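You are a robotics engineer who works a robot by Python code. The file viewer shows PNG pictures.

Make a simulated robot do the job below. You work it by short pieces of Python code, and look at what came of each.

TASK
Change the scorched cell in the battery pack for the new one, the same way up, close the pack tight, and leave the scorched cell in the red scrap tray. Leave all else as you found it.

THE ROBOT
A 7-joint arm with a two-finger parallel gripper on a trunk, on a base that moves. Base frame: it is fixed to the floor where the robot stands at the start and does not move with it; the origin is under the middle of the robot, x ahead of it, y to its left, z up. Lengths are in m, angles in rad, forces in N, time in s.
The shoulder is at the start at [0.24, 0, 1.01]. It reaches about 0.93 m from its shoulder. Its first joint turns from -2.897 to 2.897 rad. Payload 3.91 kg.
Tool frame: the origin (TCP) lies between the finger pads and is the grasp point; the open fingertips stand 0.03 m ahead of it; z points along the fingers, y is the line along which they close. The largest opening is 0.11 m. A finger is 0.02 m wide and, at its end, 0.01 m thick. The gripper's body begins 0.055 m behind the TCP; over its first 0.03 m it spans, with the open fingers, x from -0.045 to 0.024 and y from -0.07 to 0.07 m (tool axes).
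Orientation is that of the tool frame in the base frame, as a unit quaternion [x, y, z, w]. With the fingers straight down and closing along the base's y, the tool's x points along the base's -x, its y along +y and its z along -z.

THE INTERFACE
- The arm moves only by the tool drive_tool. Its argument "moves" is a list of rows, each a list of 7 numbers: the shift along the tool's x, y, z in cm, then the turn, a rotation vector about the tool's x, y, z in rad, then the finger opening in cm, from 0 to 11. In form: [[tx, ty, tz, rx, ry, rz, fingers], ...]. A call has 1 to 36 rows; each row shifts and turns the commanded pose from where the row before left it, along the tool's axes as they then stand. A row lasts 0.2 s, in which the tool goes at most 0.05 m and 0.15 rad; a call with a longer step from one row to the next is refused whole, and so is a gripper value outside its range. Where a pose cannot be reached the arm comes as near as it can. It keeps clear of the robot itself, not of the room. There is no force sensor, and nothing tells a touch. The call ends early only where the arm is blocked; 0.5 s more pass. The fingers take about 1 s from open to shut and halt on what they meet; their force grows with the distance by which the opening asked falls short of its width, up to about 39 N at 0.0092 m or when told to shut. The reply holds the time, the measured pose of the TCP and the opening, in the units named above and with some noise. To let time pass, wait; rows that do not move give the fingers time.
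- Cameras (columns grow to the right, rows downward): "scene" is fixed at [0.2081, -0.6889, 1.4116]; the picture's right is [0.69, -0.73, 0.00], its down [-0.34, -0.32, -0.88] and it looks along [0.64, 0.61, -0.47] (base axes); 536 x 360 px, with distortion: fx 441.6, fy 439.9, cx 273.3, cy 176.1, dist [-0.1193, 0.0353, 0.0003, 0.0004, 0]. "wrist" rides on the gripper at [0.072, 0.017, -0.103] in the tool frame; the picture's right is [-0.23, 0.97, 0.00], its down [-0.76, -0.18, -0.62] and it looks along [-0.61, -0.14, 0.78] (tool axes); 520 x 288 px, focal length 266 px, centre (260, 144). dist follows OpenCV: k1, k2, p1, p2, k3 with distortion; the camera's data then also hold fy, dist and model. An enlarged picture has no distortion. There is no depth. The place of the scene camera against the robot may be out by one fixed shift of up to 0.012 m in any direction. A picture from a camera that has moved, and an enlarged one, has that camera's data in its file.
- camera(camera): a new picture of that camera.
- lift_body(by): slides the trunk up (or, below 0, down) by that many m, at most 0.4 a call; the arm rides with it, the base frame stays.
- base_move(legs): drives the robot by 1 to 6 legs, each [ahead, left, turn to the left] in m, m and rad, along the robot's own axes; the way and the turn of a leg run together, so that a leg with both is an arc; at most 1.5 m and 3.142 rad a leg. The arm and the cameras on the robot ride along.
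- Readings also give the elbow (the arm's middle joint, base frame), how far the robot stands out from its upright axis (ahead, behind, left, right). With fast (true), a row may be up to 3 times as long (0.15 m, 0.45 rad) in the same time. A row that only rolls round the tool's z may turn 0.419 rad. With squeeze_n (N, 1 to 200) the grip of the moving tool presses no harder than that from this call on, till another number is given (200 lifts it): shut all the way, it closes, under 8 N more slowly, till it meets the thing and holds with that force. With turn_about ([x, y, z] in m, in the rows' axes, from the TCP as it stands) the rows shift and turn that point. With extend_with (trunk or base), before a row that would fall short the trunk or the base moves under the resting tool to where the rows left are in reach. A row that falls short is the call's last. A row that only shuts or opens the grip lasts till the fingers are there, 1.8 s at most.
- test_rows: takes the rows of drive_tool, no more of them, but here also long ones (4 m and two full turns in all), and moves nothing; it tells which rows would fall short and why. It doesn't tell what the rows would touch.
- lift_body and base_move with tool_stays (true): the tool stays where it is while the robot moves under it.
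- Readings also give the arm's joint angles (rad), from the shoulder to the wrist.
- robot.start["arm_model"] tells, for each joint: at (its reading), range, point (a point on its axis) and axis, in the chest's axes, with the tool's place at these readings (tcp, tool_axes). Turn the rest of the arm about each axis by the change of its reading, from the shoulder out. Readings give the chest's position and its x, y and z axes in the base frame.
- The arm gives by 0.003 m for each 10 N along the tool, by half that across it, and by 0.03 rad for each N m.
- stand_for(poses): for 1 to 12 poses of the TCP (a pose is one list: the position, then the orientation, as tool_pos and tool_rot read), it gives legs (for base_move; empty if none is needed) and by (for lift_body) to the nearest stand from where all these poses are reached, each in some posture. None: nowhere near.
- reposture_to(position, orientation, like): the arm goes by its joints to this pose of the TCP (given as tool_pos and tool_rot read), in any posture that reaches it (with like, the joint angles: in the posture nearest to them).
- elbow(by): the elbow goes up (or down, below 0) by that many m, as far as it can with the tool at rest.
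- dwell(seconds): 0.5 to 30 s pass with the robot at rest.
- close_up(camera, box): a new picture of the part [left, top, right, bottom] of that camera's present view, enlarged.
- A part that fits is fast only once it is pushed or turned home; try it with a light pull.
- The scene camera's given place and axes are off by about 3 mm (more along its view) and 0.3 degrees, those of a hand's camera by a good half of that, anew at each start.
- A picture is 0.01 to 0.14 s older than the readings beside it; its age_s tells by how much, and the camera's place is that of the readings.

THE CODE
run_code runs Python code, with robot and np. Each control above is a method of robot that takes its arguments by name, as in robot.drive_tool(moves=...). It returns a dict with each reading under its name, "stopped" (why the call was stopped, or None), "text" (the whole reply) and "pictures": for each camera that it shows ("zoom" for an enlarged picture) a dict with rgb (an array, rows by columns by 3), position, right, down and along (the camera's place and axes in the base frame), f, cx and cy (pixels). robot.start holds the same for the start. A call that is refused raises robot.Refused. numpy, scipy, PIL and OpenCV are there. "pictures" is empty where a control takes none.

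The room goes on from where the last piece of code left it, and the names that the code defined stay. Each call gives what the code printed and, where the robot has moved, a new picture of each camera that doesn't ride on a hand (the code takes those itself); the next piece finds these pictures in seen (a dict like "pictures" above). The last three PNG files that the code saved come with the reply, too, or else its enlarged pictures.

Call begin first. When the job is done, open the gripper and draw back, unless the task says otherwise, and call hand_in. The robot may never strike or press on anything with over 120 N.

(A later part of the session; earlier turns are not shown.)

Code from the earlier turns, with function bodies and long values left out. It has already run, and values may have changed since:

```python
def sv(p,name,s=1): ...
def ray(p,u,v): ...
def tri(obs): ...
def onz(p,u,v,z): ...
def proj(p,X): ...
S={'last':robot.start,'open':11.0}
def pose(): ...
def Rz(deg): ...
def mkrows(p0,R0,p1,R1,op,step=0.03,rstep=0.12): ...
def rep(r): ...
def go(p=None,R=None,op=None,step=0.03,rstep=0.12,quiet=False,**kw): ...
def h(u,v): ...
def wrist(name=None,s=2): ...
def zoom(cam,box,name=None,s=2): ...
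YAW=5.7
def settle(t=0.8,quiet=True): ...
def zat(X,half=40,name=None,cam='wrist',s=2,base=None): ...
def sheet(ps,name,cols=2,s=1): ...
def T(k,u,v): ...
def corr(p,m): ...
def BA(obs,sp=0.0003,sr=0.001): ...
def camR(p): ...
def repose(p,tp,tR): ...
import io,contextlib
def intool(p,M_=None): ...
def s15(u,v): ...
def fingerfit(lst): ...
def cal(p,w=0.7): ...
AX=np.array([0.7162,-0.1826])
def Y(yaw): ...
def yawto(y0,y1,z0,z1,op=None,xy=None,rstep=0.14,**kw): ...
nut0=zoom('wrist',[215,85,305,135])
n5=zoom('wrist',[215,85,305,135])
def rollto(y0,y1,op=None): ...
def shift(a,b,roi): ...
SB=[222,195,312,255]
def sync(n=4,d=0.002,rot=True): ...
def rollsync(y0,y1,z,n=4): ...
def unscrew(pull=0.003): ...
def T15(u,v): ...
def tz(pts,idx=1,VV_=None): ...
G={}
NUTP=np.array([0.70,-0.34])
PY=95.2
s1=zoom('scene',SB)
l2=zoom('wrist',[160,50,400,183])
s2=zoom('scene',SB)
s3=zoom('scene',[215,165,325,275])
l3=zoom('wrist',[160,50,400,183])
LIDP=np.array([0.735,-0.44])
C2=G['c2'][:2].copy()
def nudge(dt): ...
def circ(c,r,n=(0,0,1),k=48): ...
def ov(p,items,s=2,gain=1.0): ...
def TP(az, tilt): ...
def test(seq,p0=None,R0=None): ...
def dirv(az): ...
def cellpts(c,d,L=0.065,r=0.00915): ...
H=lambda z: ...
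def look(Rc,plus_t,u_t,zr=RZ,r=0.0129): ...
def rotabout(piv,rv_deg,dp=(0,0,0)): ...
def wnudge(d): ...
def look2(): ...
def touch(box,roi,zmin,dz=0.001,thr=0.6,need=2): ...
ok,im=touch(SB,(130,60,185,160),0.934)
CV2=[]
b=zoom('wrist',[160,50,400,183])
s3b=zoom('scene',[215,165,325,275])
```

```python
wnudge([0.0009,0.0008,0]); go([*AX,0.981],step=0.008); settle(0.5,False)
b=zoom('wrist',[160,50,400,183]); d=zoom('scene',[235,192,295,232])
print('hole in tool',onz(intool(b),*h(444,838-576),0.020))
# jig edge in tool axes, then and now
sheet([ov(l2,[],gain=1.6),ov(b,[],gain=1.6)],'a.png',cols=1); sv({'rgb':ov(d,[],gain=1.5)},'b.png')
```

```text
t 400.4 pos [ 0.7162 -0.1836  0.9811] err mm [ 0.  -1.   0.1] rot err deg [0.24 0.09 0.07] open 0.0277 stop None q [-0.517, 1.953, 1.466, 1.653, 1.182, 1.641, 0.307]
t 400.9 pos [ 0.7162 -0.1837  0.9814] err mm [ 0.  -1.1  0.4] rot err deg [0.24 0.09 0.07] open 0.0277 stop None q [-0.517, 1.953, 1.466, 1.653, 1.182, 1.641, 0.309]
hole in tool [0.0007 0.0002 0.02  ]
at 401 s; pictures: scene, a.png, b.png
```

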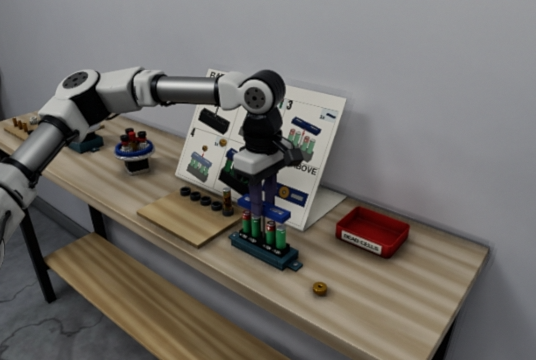

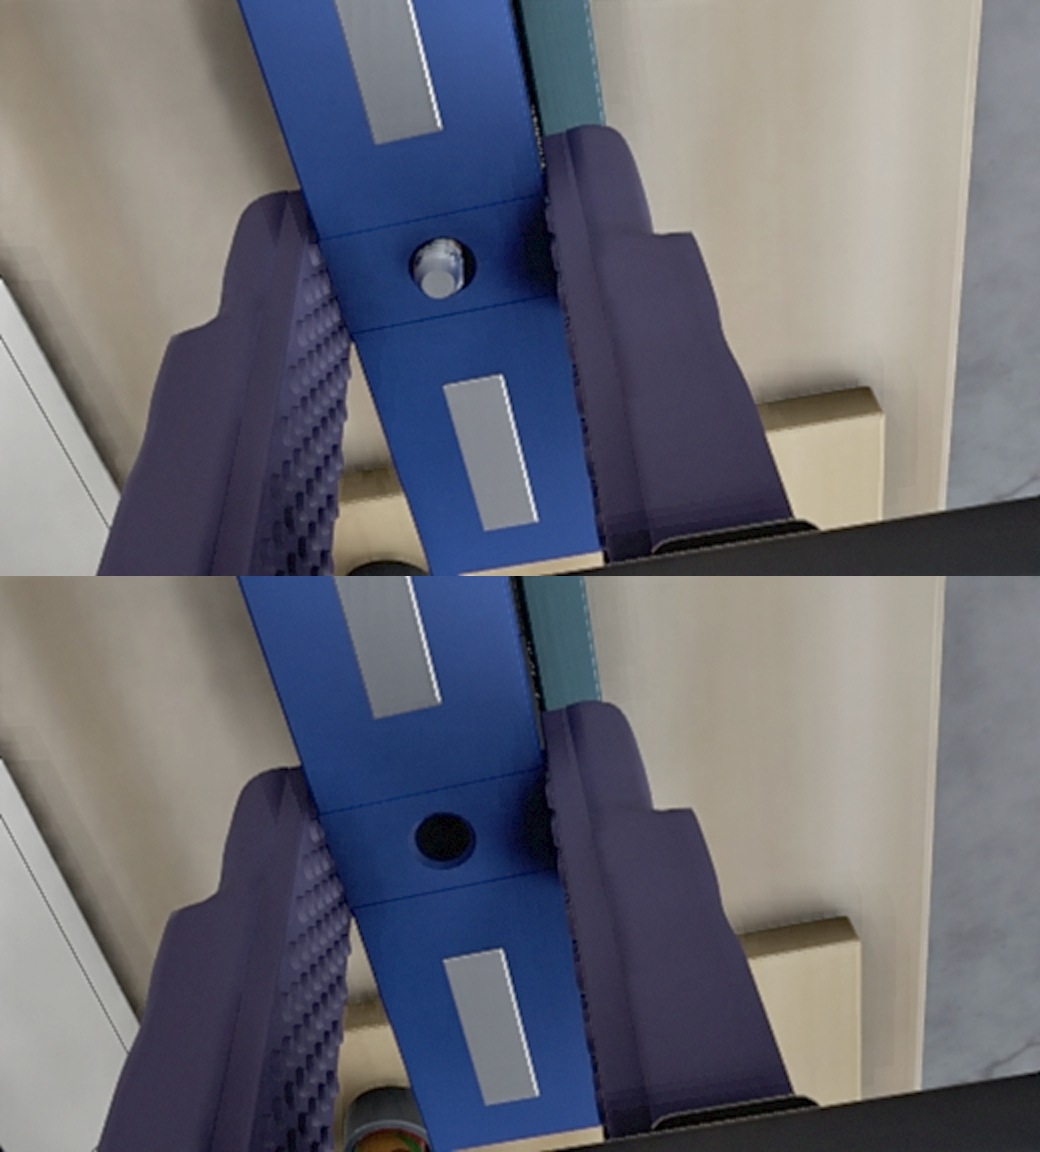

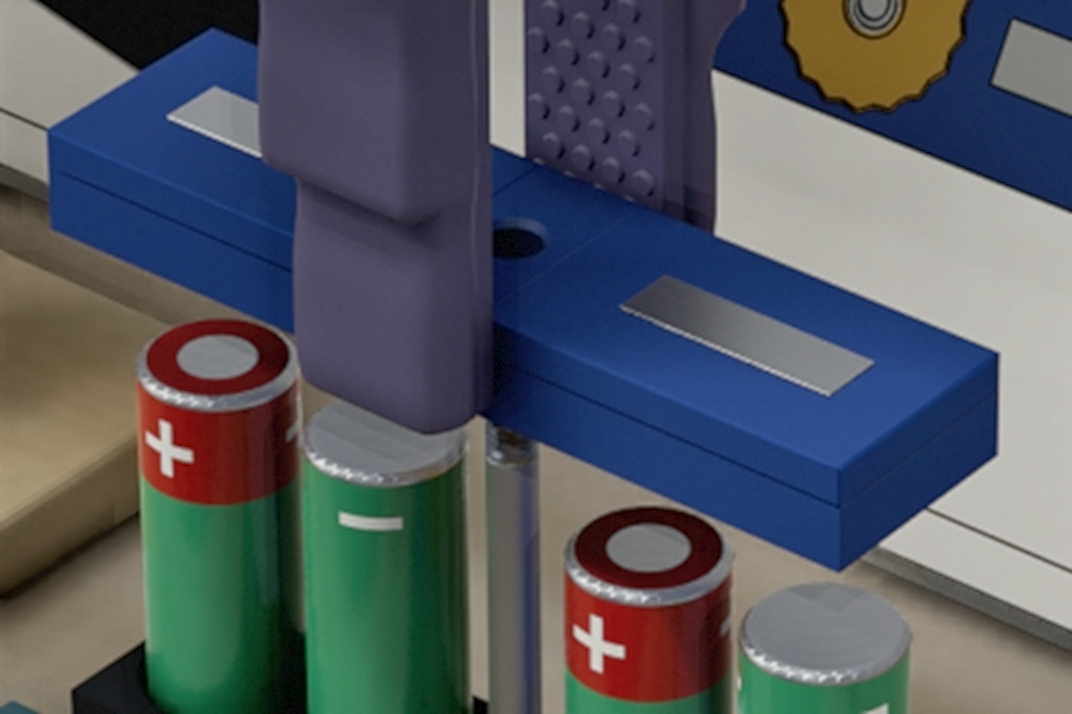

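```python
go([*AX,0.971],step=0.002); b1=zoom('wrist',[215,85,305,135])
e=pose()[0][2]-S['cp'][2]
if e<0.0025:
    go([*AX,0.9615],step=0.002); settle(0.5,False)
b=zoom('wrist',[160,50,400,183]); d=zoom('scene',SB)
sheet([ov(l2,[],gain=1.6,s=1),ov(b,[],gain=1.6,s=1),s2,d,ov(b1,[],gain=1.6,s=1)],'a.png',s=1.4)
print('scene lid',shift(s2,d,(300,120,405,200)),shift(s2,d,(92,45,150,105)))
```

```text
t 402.2 pos [ 0.715  -0.1836  0.9706] err mm [-1.2 -1.  -0.4] rot err deg [0.16 0.01 0.07] open 0.0277 stop None q [-0.517, 1.941, 1.478, 1.665, 1.194, 1.627, 0.304]
t 403.4 pos [ 0.7173 -0.1842  0.9619] err mm [ 1.1 -1.6  0.4] rot err deg [0.24 0.09 0.07] open 0.0277 stop None q [-0.518, 1.93, 1.491, 1.677, 1.206, 1.613, 0.298]
t 403.9 pos [ 0.7172 -0.1842  0.962 ] err mm [ 1.  -1.6  0.5] rot err deg [0.24 0.09 0.07] open 0.0277 stop None q [-0.518, 1.93, 1.489, 1.677, 1.206, 1.613, 0.298]
scene lid (3.91, 0.09, 1.0) (3.53, 0.39, 0.96)
at 404 s; pictures: scene, a.png
```

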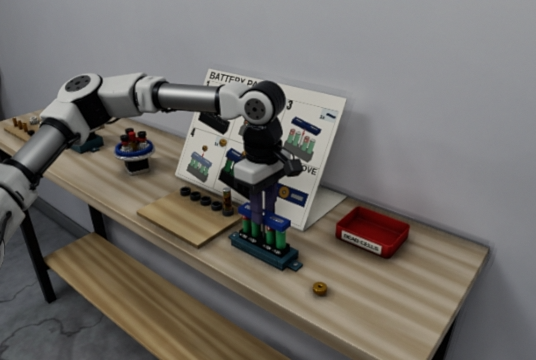

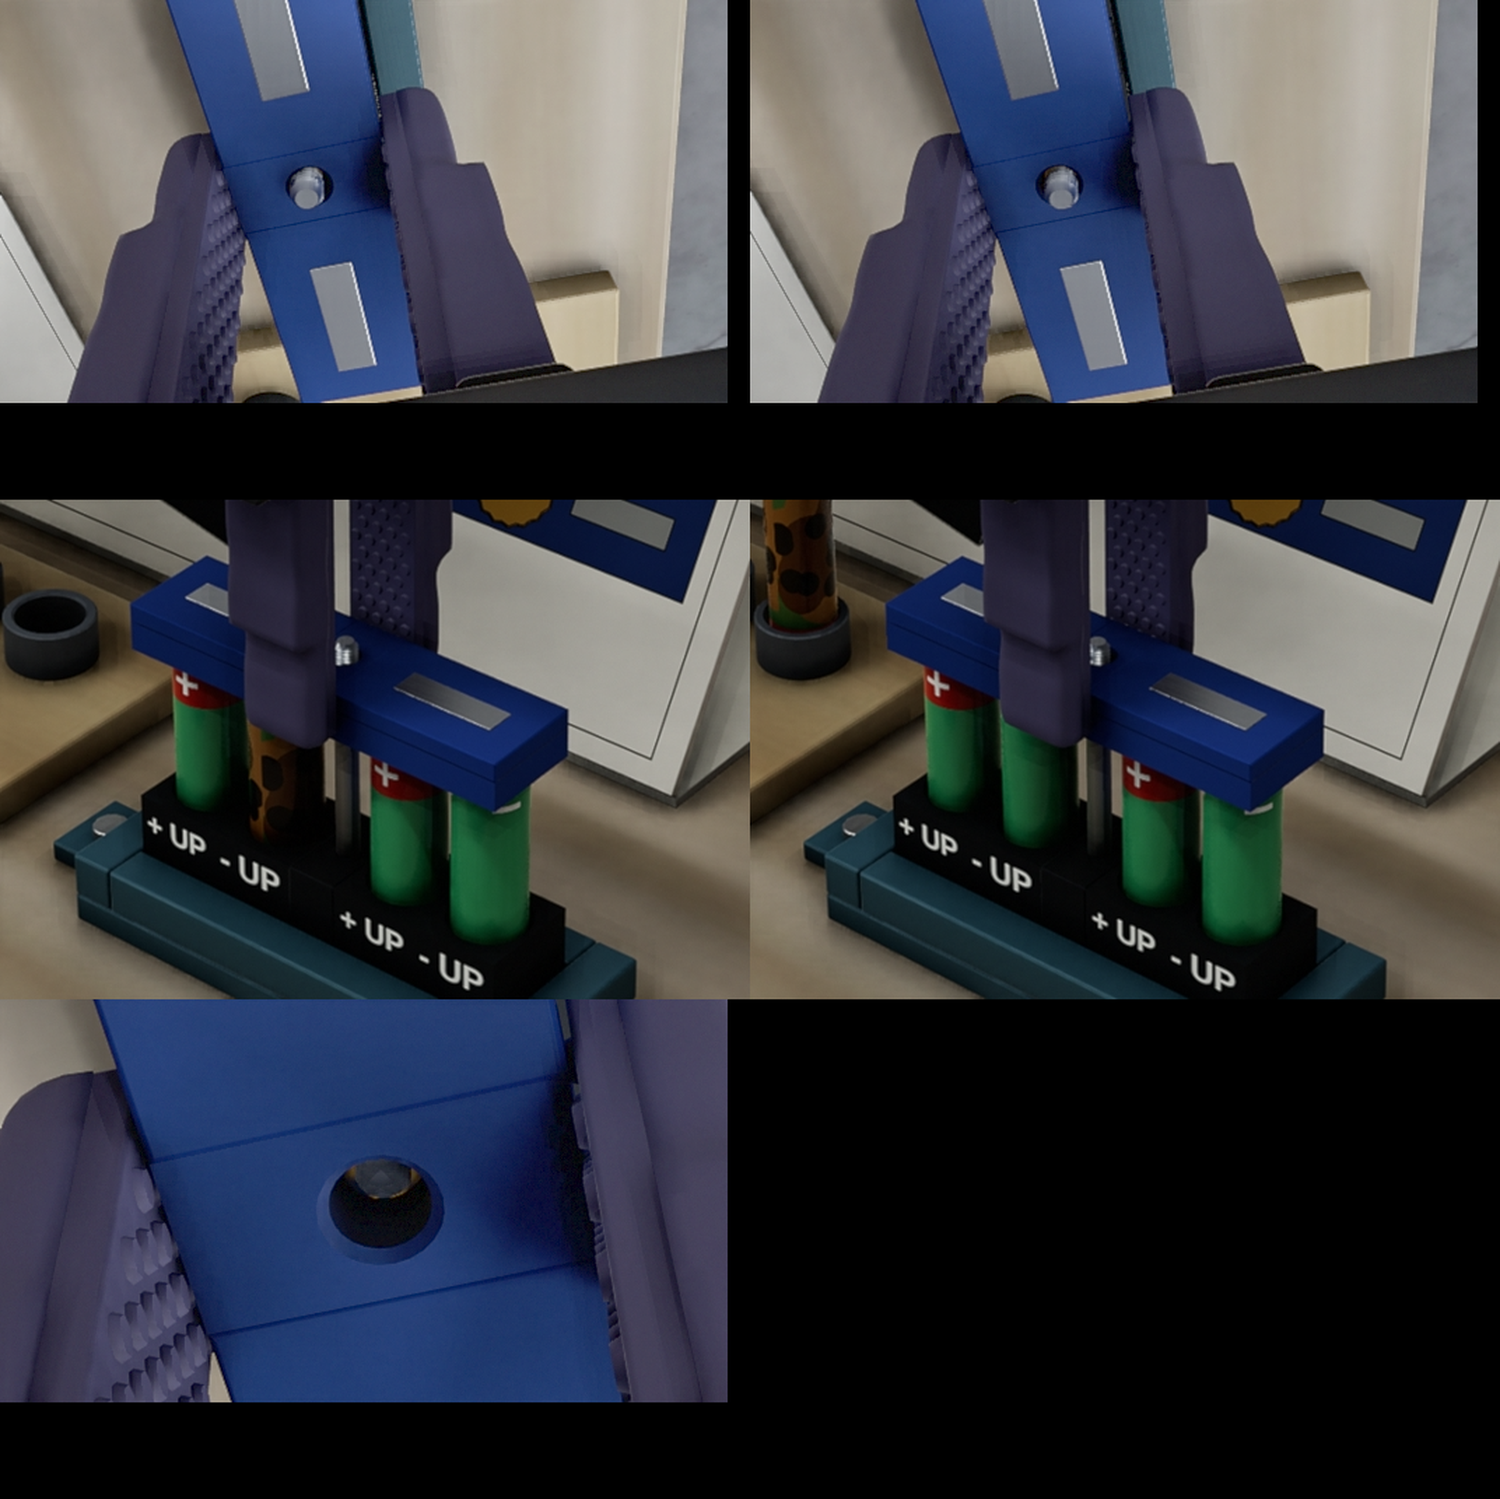

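```python
wnudge([-0.0004,0.0007,0]); go([*AX,0.9545],step=0.0015)
ok,im=touch(SB,(300,140,405,235),0.950); print(ok, 'vs seated before',shift(s1,im,(300,140,405,235)),shift(s1,im,(92,65,150,125)))
go(S['cp']+[0,0,0.0012],quiet=True); go(op=5.0); go([*AX,1.01],step=0.012); d=zoom('scene',SB)
print('released vs seated before',shift(s1,d,(300,140,405,235)),shift(s1,d,(92,65,150,125)),'body',shift(s1,d,(100,220,350,340)))
sheet([s1,im,d],'a.png',s=1.4)
```

```text
t 405.5 pos [ 0.7167 -0.1822  0.9537] err mm [ 0.5  0.4 -0.8] rot err deg [0.16 0.01 0.07] open 0.0277 stop None q [-0.522, 1.922, 1.497, 1.686, 1.215, 1.602, 0.295]
0.9535 [0.7164, -0.1829, 0.9531] (0.19, 2.65, 0.96)
0.9525 [0.7159, -0.1827, 0.9531] (-1.89, 1.29, 0.96)
0.9515 [0.7153, -0.1824, 0.9544] (-0.05, 0.14, 1.0)
0.9505 [0.7152, -0.1824, 0.9544] (-0.23, 0.14, 1.0)
True vs seated before (0.8, 0.08, 1.0) (1.0, 0.02, 0.98)
t 408.4 pos [ 0.717  -0.1828  0.951 ] err mm [ 0.8 -0.2 -0.7] rot err deg [0.16 0.01 0.07] open 0.0499 stop None q [-0.524, 1.918, 1.501, 1.693, 1.218, 1.597, 0.291]
t 409.9 pos [ 0.7163 -0.1819  1.0098] err mm [ 0.1  0.7 -0.2] rot err deg [ 0.08 -0.08  0.07] open 0.0499 stop None q [-0.515, 1.986, 1.431, 1.616, 1.15, 1.682, 0.325]
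released vs seated before (1.92, -0.04, 0.96) (2.32, -0.29, 0.97) body (1.05, 0.6, 0.97)
at 410 s; pictures: scene, a.png
```

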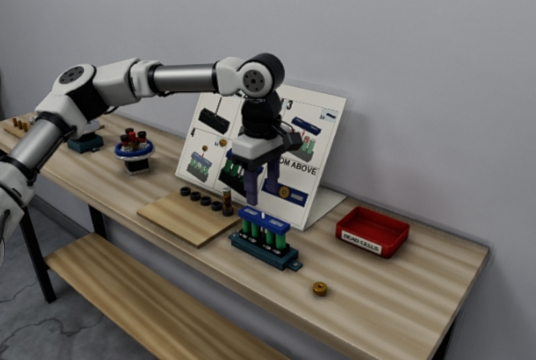

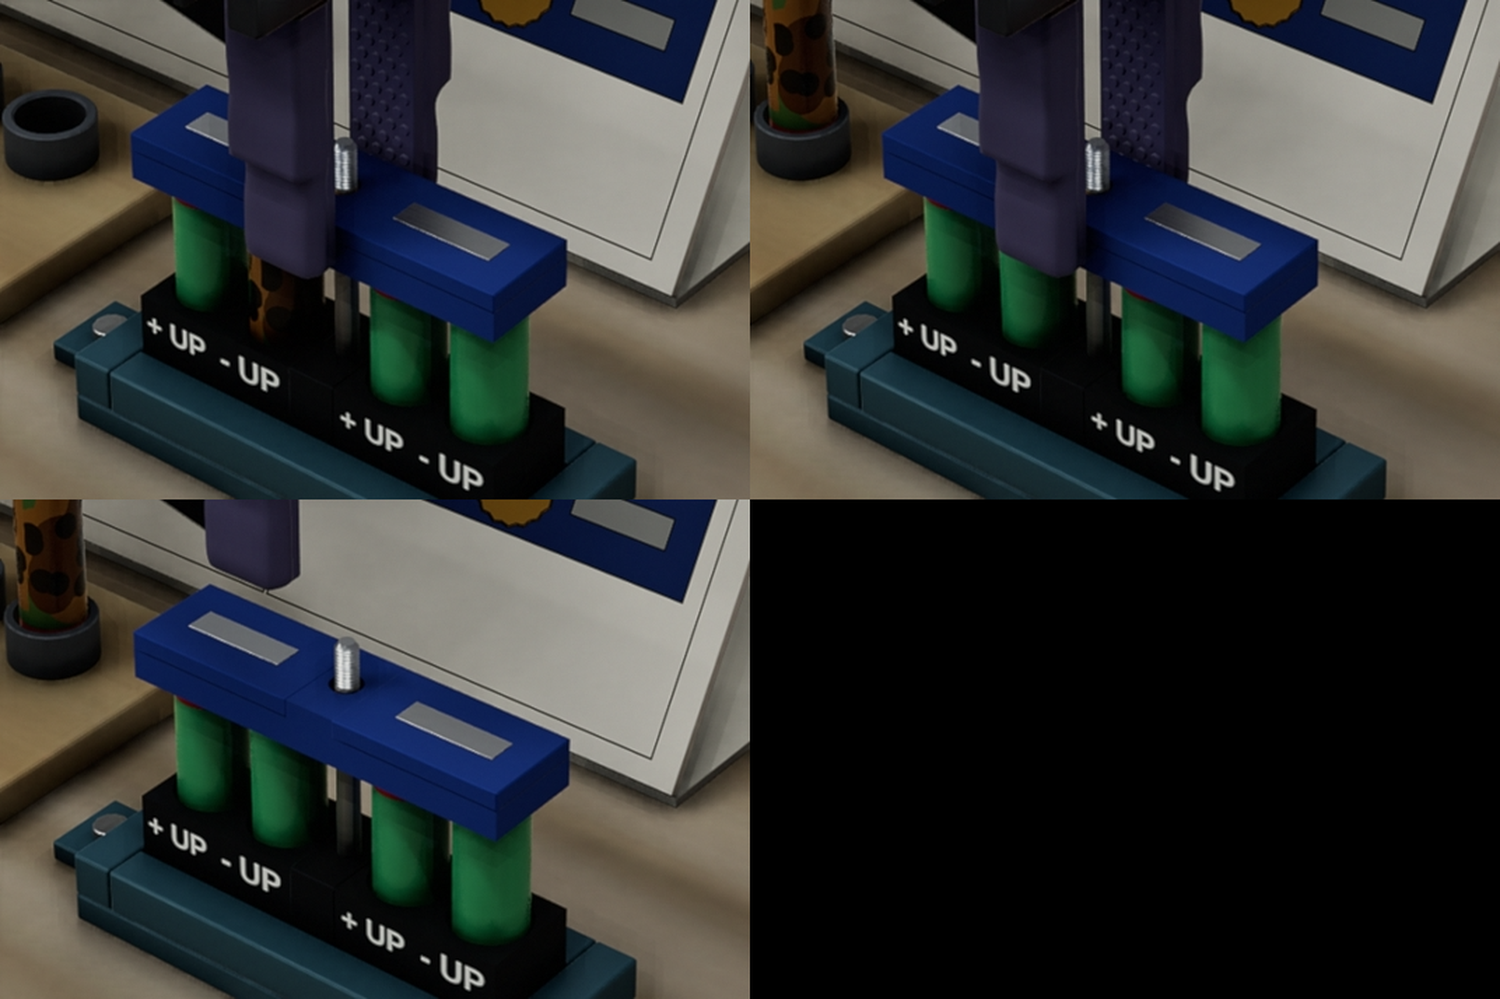

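```python
go([*NUTP,1.01],Y(YAW),op=4.5); go([*NUTP,0.92],step=0.025); sync(rot=False); go([*NUTP,0.883],step=0.012); settle(0.5,False)
b=zoom('wrist',[215,85,305,135]); sheet([nut0,b],'a.png',s=1.5); print(proj(intool(b),[0,0,0.019]))
```

```text
t 413.2 pos [ 0.7    -0.3386  1.0085] err mm [ 0.   1.4 -1.5] rot err deg [ 0.25 -0.33  0.26] open 0.045 stop None q [-0.075, 1.876, 1.401, 1.349, 1.307, 1.798, 1.707]
t 414.4 pos [ 0.6986 -0.3397  0.9201] err mm [-1.4  0.3  0.1] rot err deg [ 0.02 -0.34  0.49] open 0.045 stop None q [-0.11, 1.761, 1.489, 1.468, 1.396, 1.672, 1.66]
sync mm [-0.0966  0.5172 -1.6621] sd [0.7711 0.4765 0.4324] deg [ 0.1251 -0.2877  0.3693]
t 419.1 pos [ 0.7009 -0.3407  0.8853] err mm [ 0.9 -0.7  2.3] rot err deg [ 0.13 -0.22  0.37] open 0.045 stop None q [-0.113, 1.717, 1.529, 1.489, 1.433, 1.625, 1.655]
t 419.6 pos [ 0.701  -0.3407  0.885 ] err mm [ 1.  -0.7  2. ] rot err deg [ 0.13 -0.22  0.37] open 0.045 stop None q [-0.113, 1.717, 1.529, 1.489, 1.433, 1.625, 1.655]
[272.6749 158.9407]
at 420 s; pictures: scene, a.png
```

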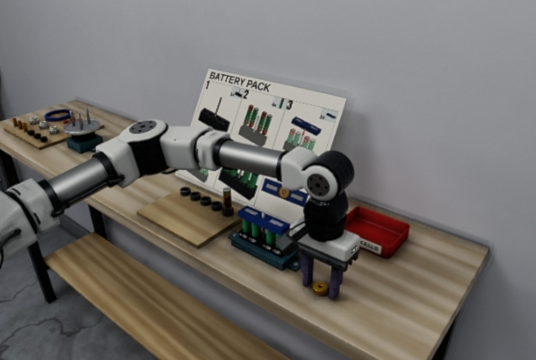

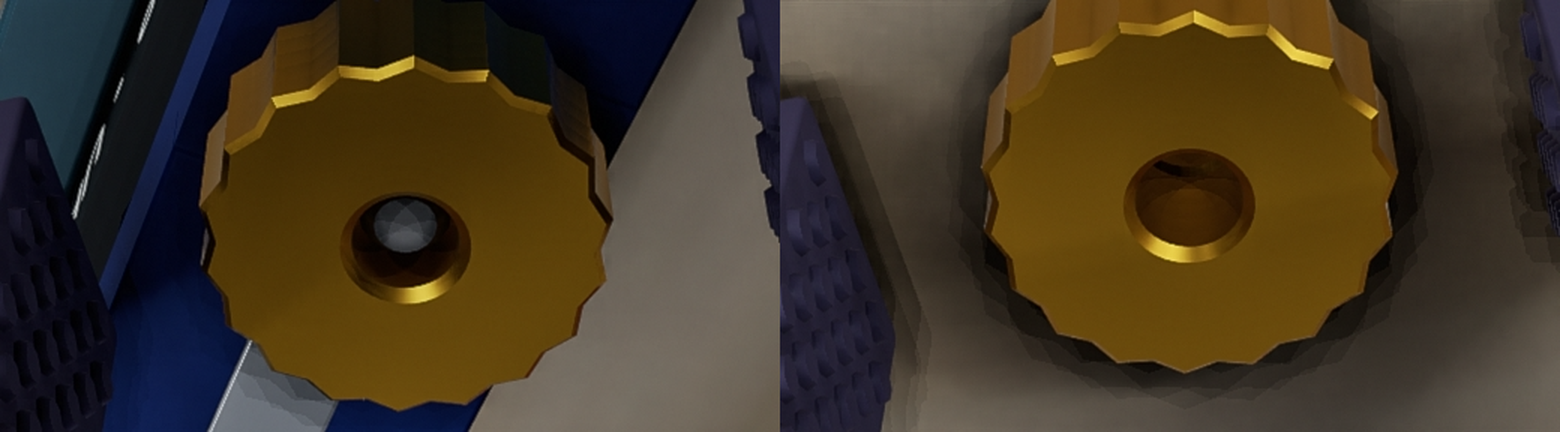

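```python
nudge([0.002,0,0.0013]); go(op=0,squeeze_n=10); b1=zoom('wrist',[215,85,305,135]); go(op=4.0)
rollto(YAW,YAW+90); settle(0.5); b2=zoom('wrist',[215,85,305,135])
go(op=0,squeeze_n=25); settle(0.5); b3=zoom('wrist',[215,85,305,135])
go(S['cp']+[0,0,0.015],step=0.005); b4=zoom('wrist',[215,85,305,135])
sheet([b1,b2,b3,b4],'a.png',s=1.5)
```

```text
t 422.0 pos [ 0.6978 -0.3392  0.8836] err mm [-2.2  0.8  0.6] rot err deg [ 0.13 -0.22  0.37] open 0.025 stop None q [-0.117, 1.717, 1.529, 1.499, 1.435, 1.623, 1.646]
t 422.8 pos [ 0.6978 -0.3392  0.8835] err mm [-2.2  0.8  0.5] rot err deg [ 0.13 -0.22  0.37] open 0.0403 stop None q [-0.117, 1.717, 1.529, 1.499, 1.435, 1.623, 1.646]
t 424.4 pos [ 0.6986 -0.3397  0.883 ] err mm [-1.4  0.3  0. ] rot err deg [0.32 0.18 0.14] open 0.0403 stop None q [-0.113, 1.78, 1.6, 1.492, 1.358, 1.562, 0.094]
t 426.2 pos [ 0.6986 -0.3397  0.883 ] err mm [-1.4  0.3  0. ] rot err deg [ 0.32  0.18 -0.02] open 0.0243 stop None q [-0.113, 1.78, 1.6, 1.492, 1.36, 1.562, 0.098]
t 427.8 pos [ 0.6983 -0.34    0.8989] err mm [-1.7  0.   0.9] rot err deg [ 0.15  0.17 -0.02] open 0.0243 stop None q [-0.113, 1.799, 1.581, 1.482, 1.34, 1.585, 0.103]
at 428 s; pictures: scene, a.png
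```

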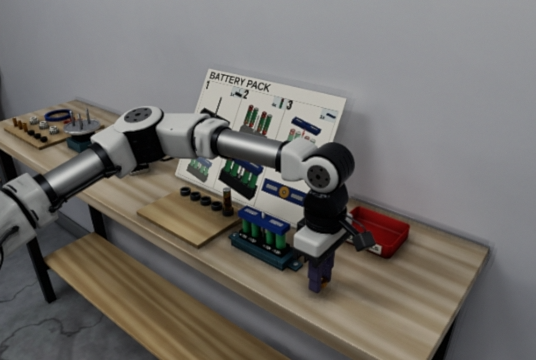

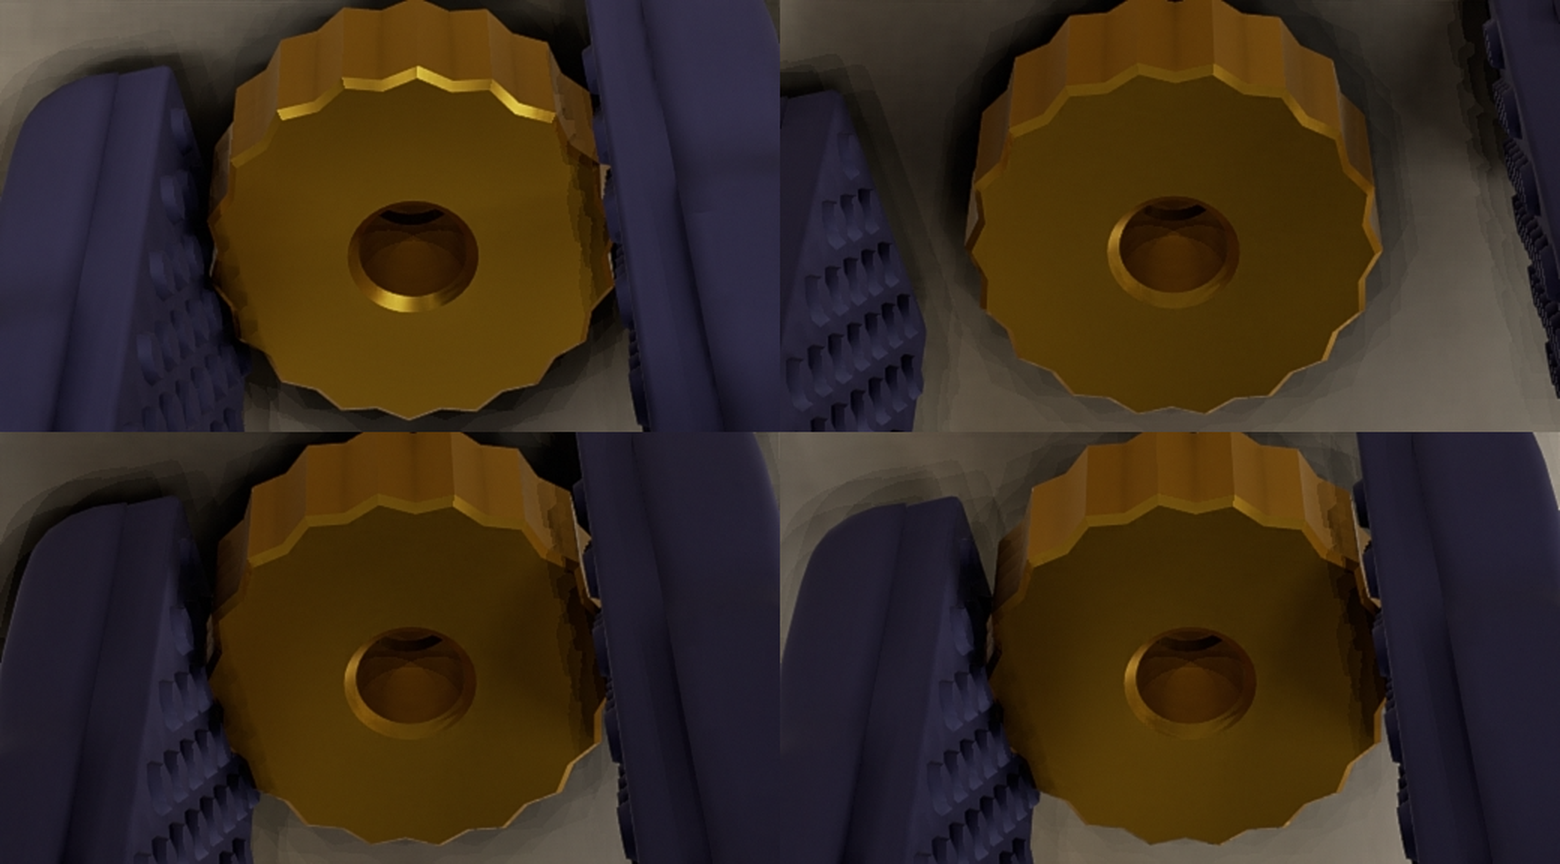

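```python
go([*NUTP,1.015],step=0.025); go([*AX,1.015]); sync(rot=False); settle(0.5)
RD=[(None,zat([*AX,0.9455],half=26))]
rollto(YAW+90,180); settle(0.5); RD.append((None,zat([*AX,0.9455],half=26)))
rollto(180,270); settle(0.5); RD.append((None,zat([*AX,0.9455],half=26)))
sheet([ov(v[1],[(intool(v[1]),circ([0,0,1.015-0.9455],0.002,k=12),(255,255,0))],s=1) for v in RD],'a.png',s=1.5)
print([proj(intool(v[1]),[0,0,1.015-0.9455])*1.5 for v in RD])
```

```text
t 429.3 pos [ 0.698 -0.34   1.015] err mm [-2.  0.  0.] rot err deg [ 0.15  0.17 -0.02] open 0.0243 stop None q [-0.077, 1.944, 1.471, 1.335, 1.223, 1.751, 0.164]
t 431.0 pos [ 0.7146 -0.1831  1.0142] err mm [-1.6 -0.5 -0.8] rot err deg [ 0.15  0.17 -0.19] open 0.0243 stop None q [-0.497, 1.925, 1.365, 1.607, 1.203, 1.754, 0.29]
sync mm [-2.5713 -0.7    -0.0997] sd [0.822  0.9633 0.6612] deg [0.2488 0.1478 0.0222]
t 436.1 pos [ 0.7153 -0.1814  1.0138] err mm [-0.9  1.2 -1.2] rot err deg [-0.   -0.    0.11] open 0.0243 stop None q [-0.511, 1.99, 1.421, 1.602, 1.145, 1.696, -1.154]
t 438.3 pos [ 0.716  -0.1815  1.0135] err mm [-0.2  1.1 -1.5] rot err deg [-0.08  0.08  0.16] open 0.0243 stop None q [-0.513, 1.998, 1.429, 1.602, 1.134, 1.686, -2.717]
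[array([415.7688, 236.4078]), array([399.1188, 244.6578]), array([424.0188, 228.1578])]
at 439 s; pictures: scene, a.png
```

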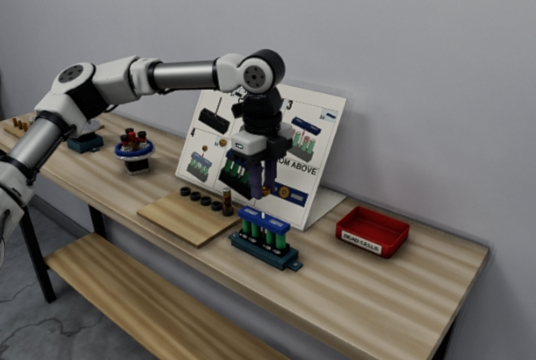

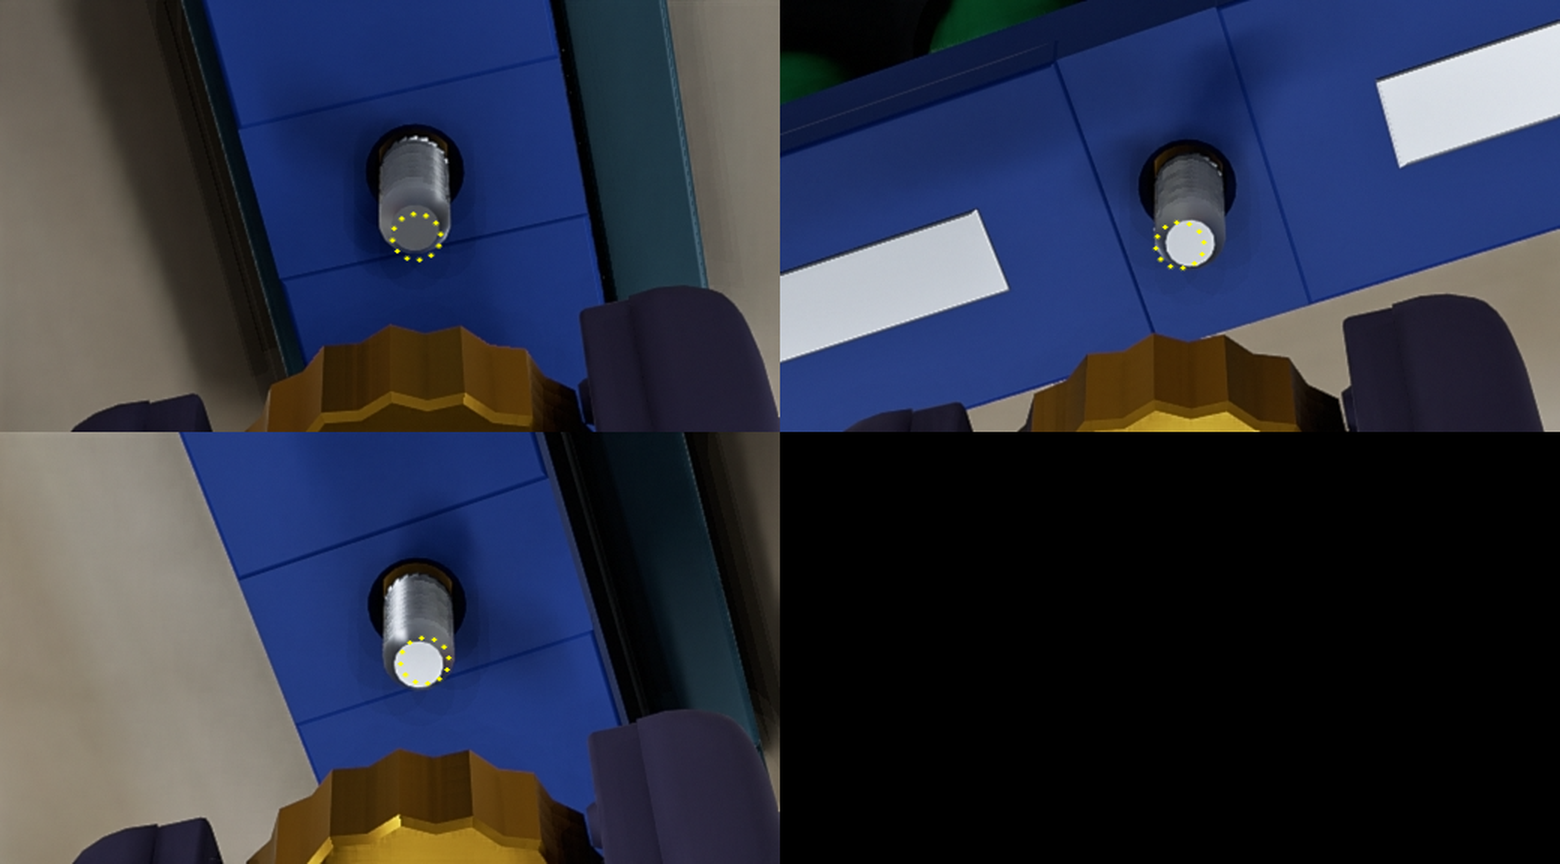

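```python
wnudge([-0.00025,-0.00065,0]); go([*AX,0.982],step=0.008); settle(0.5,False); d0=zoom('scene',[235,192,295,232])
go([*AX,0.973],step=0.0015); settle(0.5,False); d1=zoom('scene',[235,192,295,232]); b1=zoom('wrist',[215,85,305,135])
ok,im=touch(SB,(243,55,285,115),0.967); b2=zoom('wrist',[215,85,305,135])
sheet([d0,d1,b1,b2],'a.png',s=1.4)
```

```text
t 440.6 pos [ 0.7147 -0.1843  0.9826] err mm [-1.5 -1.7  0.6] rot err deg [0.   0.16 0.32] open 0.0243 stop None q [-0.517, 1.963, 1.471, 1.649, 1.169, 1.632, -2.744]
t 441.1 pos [ 0.7147 -0.1843  0.9829] err mm [-1.5 -1.7  0.9] rot err deg [0.   0.16 0.32] open 0.0243 stop None q [-0.517, 1.963, 1.471, 1.649, 1.169, 1.634, -2.744]
t 442.6 pos [ 0.7153 -0.1836  0.9727] err mm [-0.9 -1.  -0.3] rot err deg [0.   0.16 0.32] open 0.0243 stop None q [-0.52, 1.953, 1.482, 1.663, 1.18, 1.618, -2.747]
t 443.1 pos [ 0.7153 -0.1837  0.9727] err mm [-0.9 -1.1 -0.3] rot err deg [0.   0.16 0.32] open 0.0243 stop None q [-0.52, 1.953, 1.482, 1.663, 1.18, 1.618, -2.747]
0.972 [0.7152, -0.1821, 0.9729] (0.05, 2.15, 0.98)
0.971 [0.7166, -0.1825, 0.9716] (0.14, 3.16, 0.99)
0.97 [0.7159, -0.1821, 0.9716] (-0.22, 1.67, 0.98)
0.969 [0.7159, -0.1819, 0.9715] (-0.28, 0.19, 0.99)
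0.968 [0.7159, -0.1819, 0.9714] (0.0, 0.04, 1.0)
at 445 s; pictures: scene, a.png
```

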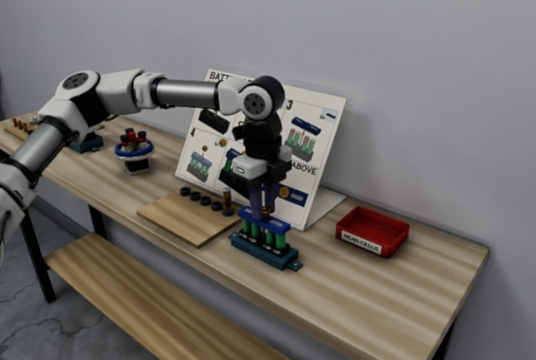

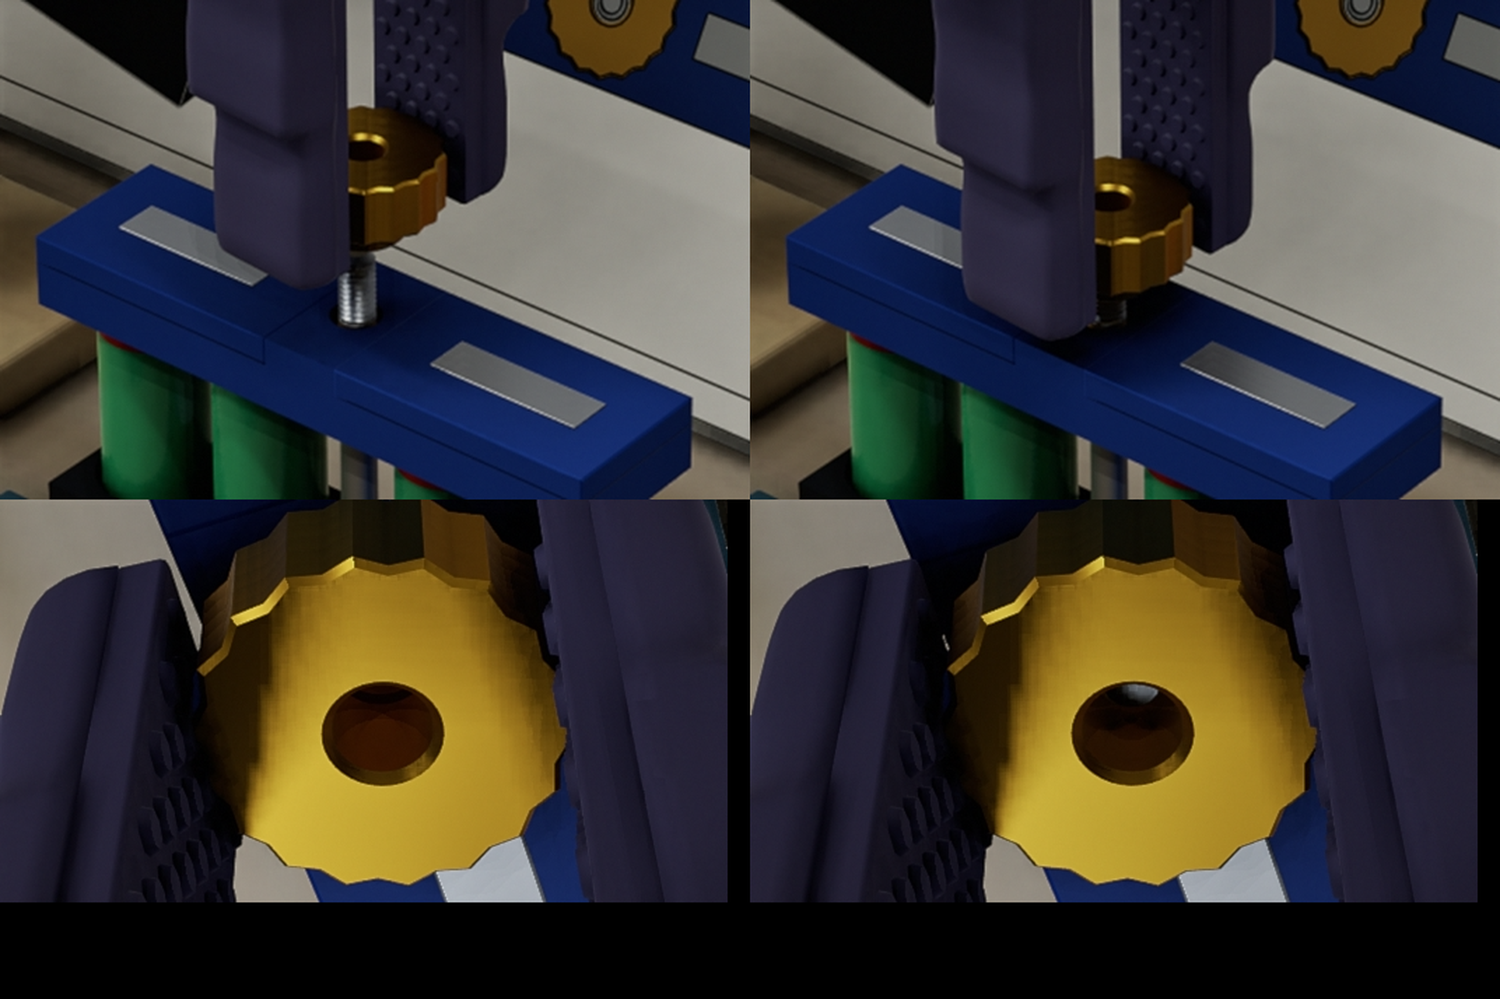

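```python
z=S['cp'][2]
yawto(270,110,z,z-0.0002); t1=zoom('wrist',[215,85,305,135])
yawto(110,-50,z-0.0002,z-0.0005); t2=zoom('wrist',[215,85,305,135])
go(S['cp']+[0,0,0.001],quiet=True); go(op=4.0); t3=zoom('wrist',[215,85,305,135])
rollsync(-50,270,0.9695); settle(0.5); t4=zoom('wrist',[215,85,305,135])
sheet([t1,t2,t3,t4],'a.png',s=1.4); zoom('scene',[235,192,295,232],'b.png')
```

```text
t 449.6 pos [ 0.716  -0.1834  0.9708] err mm [-0.2 -0.8  3. ] rot err deg [ 0.13  0.19 -0.21] open 0.0243 stop None q [-0.496, 1.815, 1.372, 1.665, 1.306, 1.745, 0.007]
t 453.9 pos [ 0.7156 -0.1831  0.9704] err mm [-0.6 -0.5  2.9] rot err deg [ 0.1  -0.05  0.1 ] open 0.0242 stop None q [-0.487, 1.765, 1.328, 1.67, 1.349, 1.791, 2.782]
t 455.0 pos [ 0.7164 -0.1822  0.971 ] err mm [0.2 0.4 2.5] rot err deg [0.  0.  0.1] open 0.0402 stop None q [-0.489, 1.765, 1.325, 1.67, 1.349, 1.789, 2.782]
rollsync [-0.3181 -0.4674  1.0401] [ 0.3366 -0.0248  0.4005]
at 462 s; pictures: scene, a.png, b.png
```

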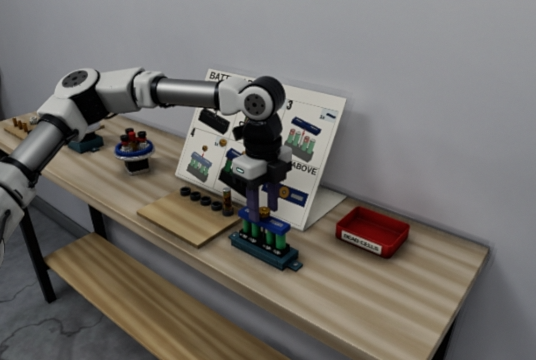

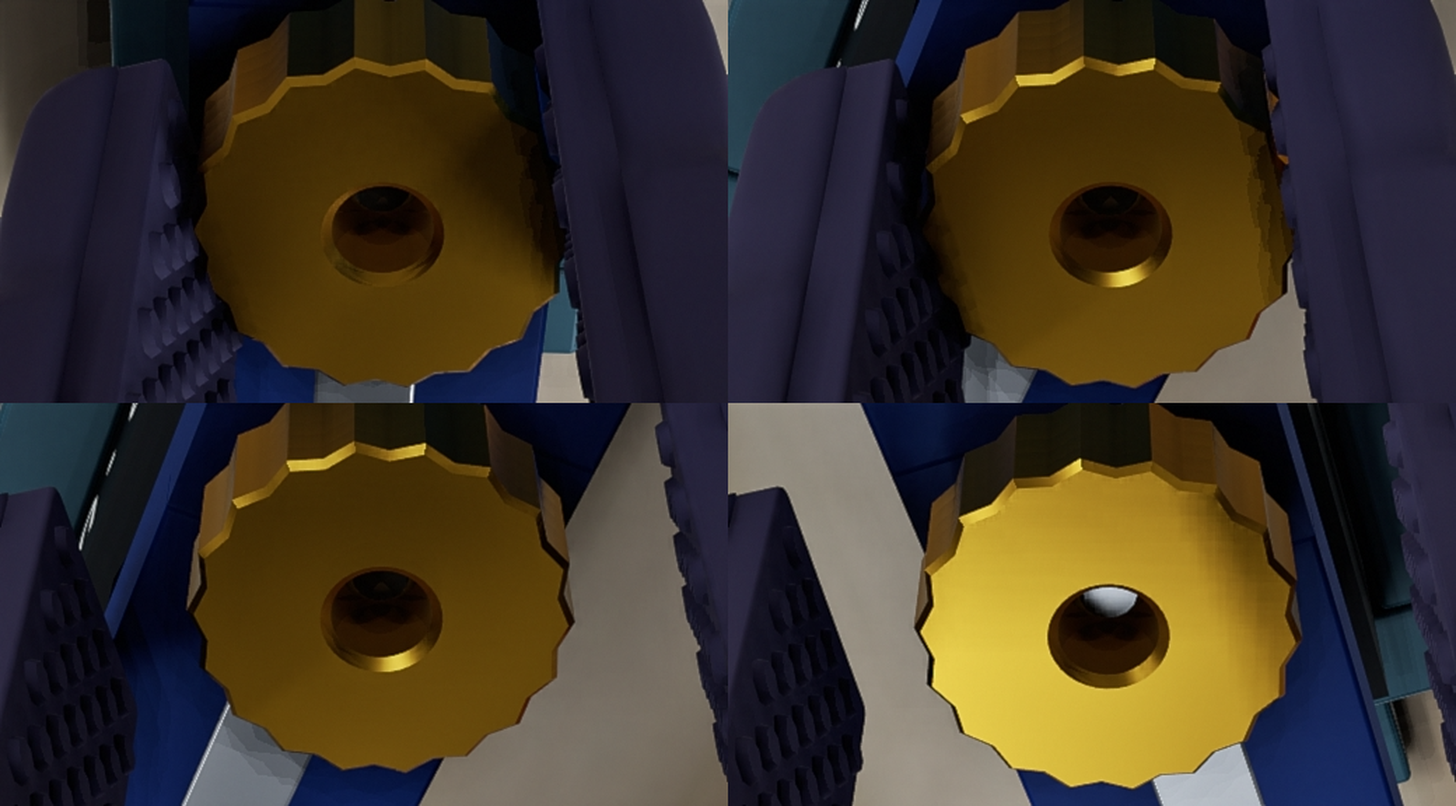

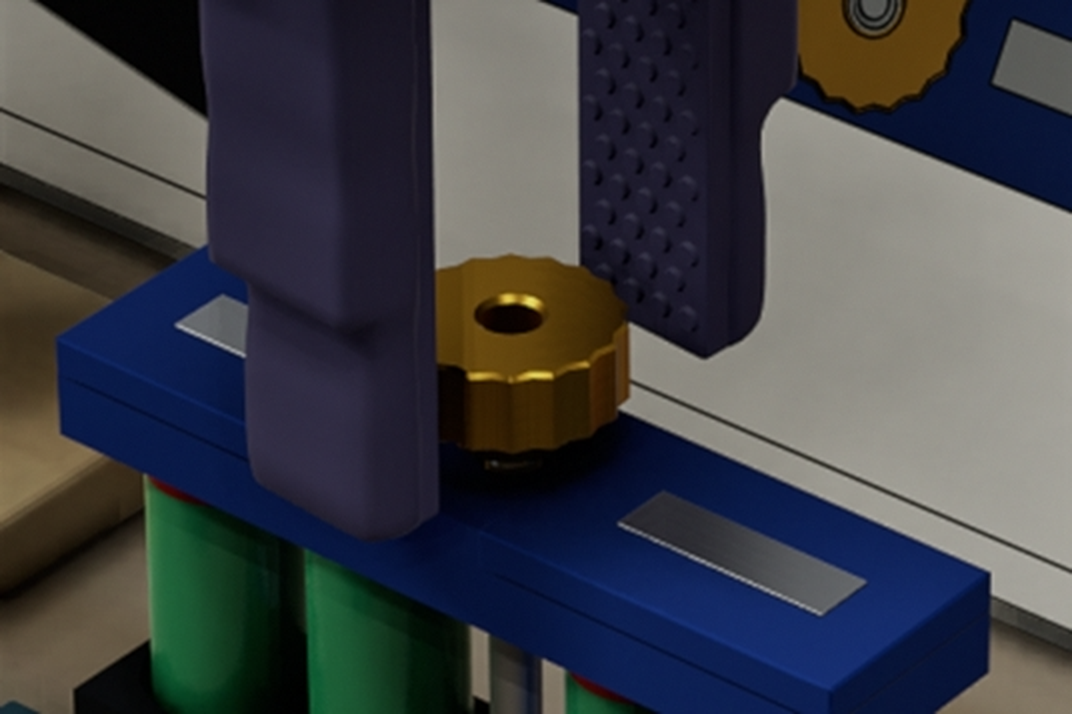

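```python
def twist():
    w_=wrist(); return float(np.degrees((camR(w_)*S['cR'].inv()).as_rotvec())[2])
def stroke(z,y0=270,y1=-50,n=4,sq=25,lim=1.2):
    go(op=0,quiet=True,squeeze_n=sq); ims=[zoom('wrist',[215,85,305,135])]
    ys=np.linspace(y0,y1,n+1); tw=[]
    for i in range(n):
        zz=S['cp'][2]
        with contextlib.redirect_stdout(io.StringIO()): yawto(ys[i],ys[i+1],zz,zz-abs(ys[i+1]-ys[i])/360*0.001)
        tw.append(round(twist(),2))
        if S['last']['stopped'] or abs(tw[-1])>lim: print('halt at',ys[i+1],tw,S['last']['text']); ims.append(zoom('wrist',[215,85,305,135])); return False,ims
    ims.append(zoom('wrist',[215,85,305,135])); print('twist',tw,S['last']['tool_pos'],S['last']['opening'])
    go(op=4.0,quiet=True); rollsync(y1,270,z-0.0009); return True,ims
out=[]; zc=0.9695
for k in range(3):
    ok,ims=stroke(zc); out+=ims; zc-=0.0009
    if not ok: break
out.append(zoom('wrist',[215,85,305,135])); out.append(n5)
sheet(out,'a.png'); zoom('scene',[235,192,295,232],'b.png')
```

```text
twist [-0.15, -0.01, -0.15, -0.3] [0.7159, -0.1823, 0.9698] 0.0244
rollsync [ 0.4058 -0.259   0.5695] [-0.0304  0.0361  0.0568]
twist [-0.33, -0.34, -0.2, -0.22] [0.7154, -0.1833, 0.9685] 0.0246
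rollsync [0.1785 0.42   1.2348] [-0.1103  0.0253  0.1565]
twist [-0.18, -0.41, -0.19, -0.37] [0.7172, -0.1828, 0.9679] 0.0248
rollsync [-0.3586 -0.072   1.1176] [ 0.0657  0.0322 -0.0175]
at 518 s; pictures: scene, a.png, b.png
```

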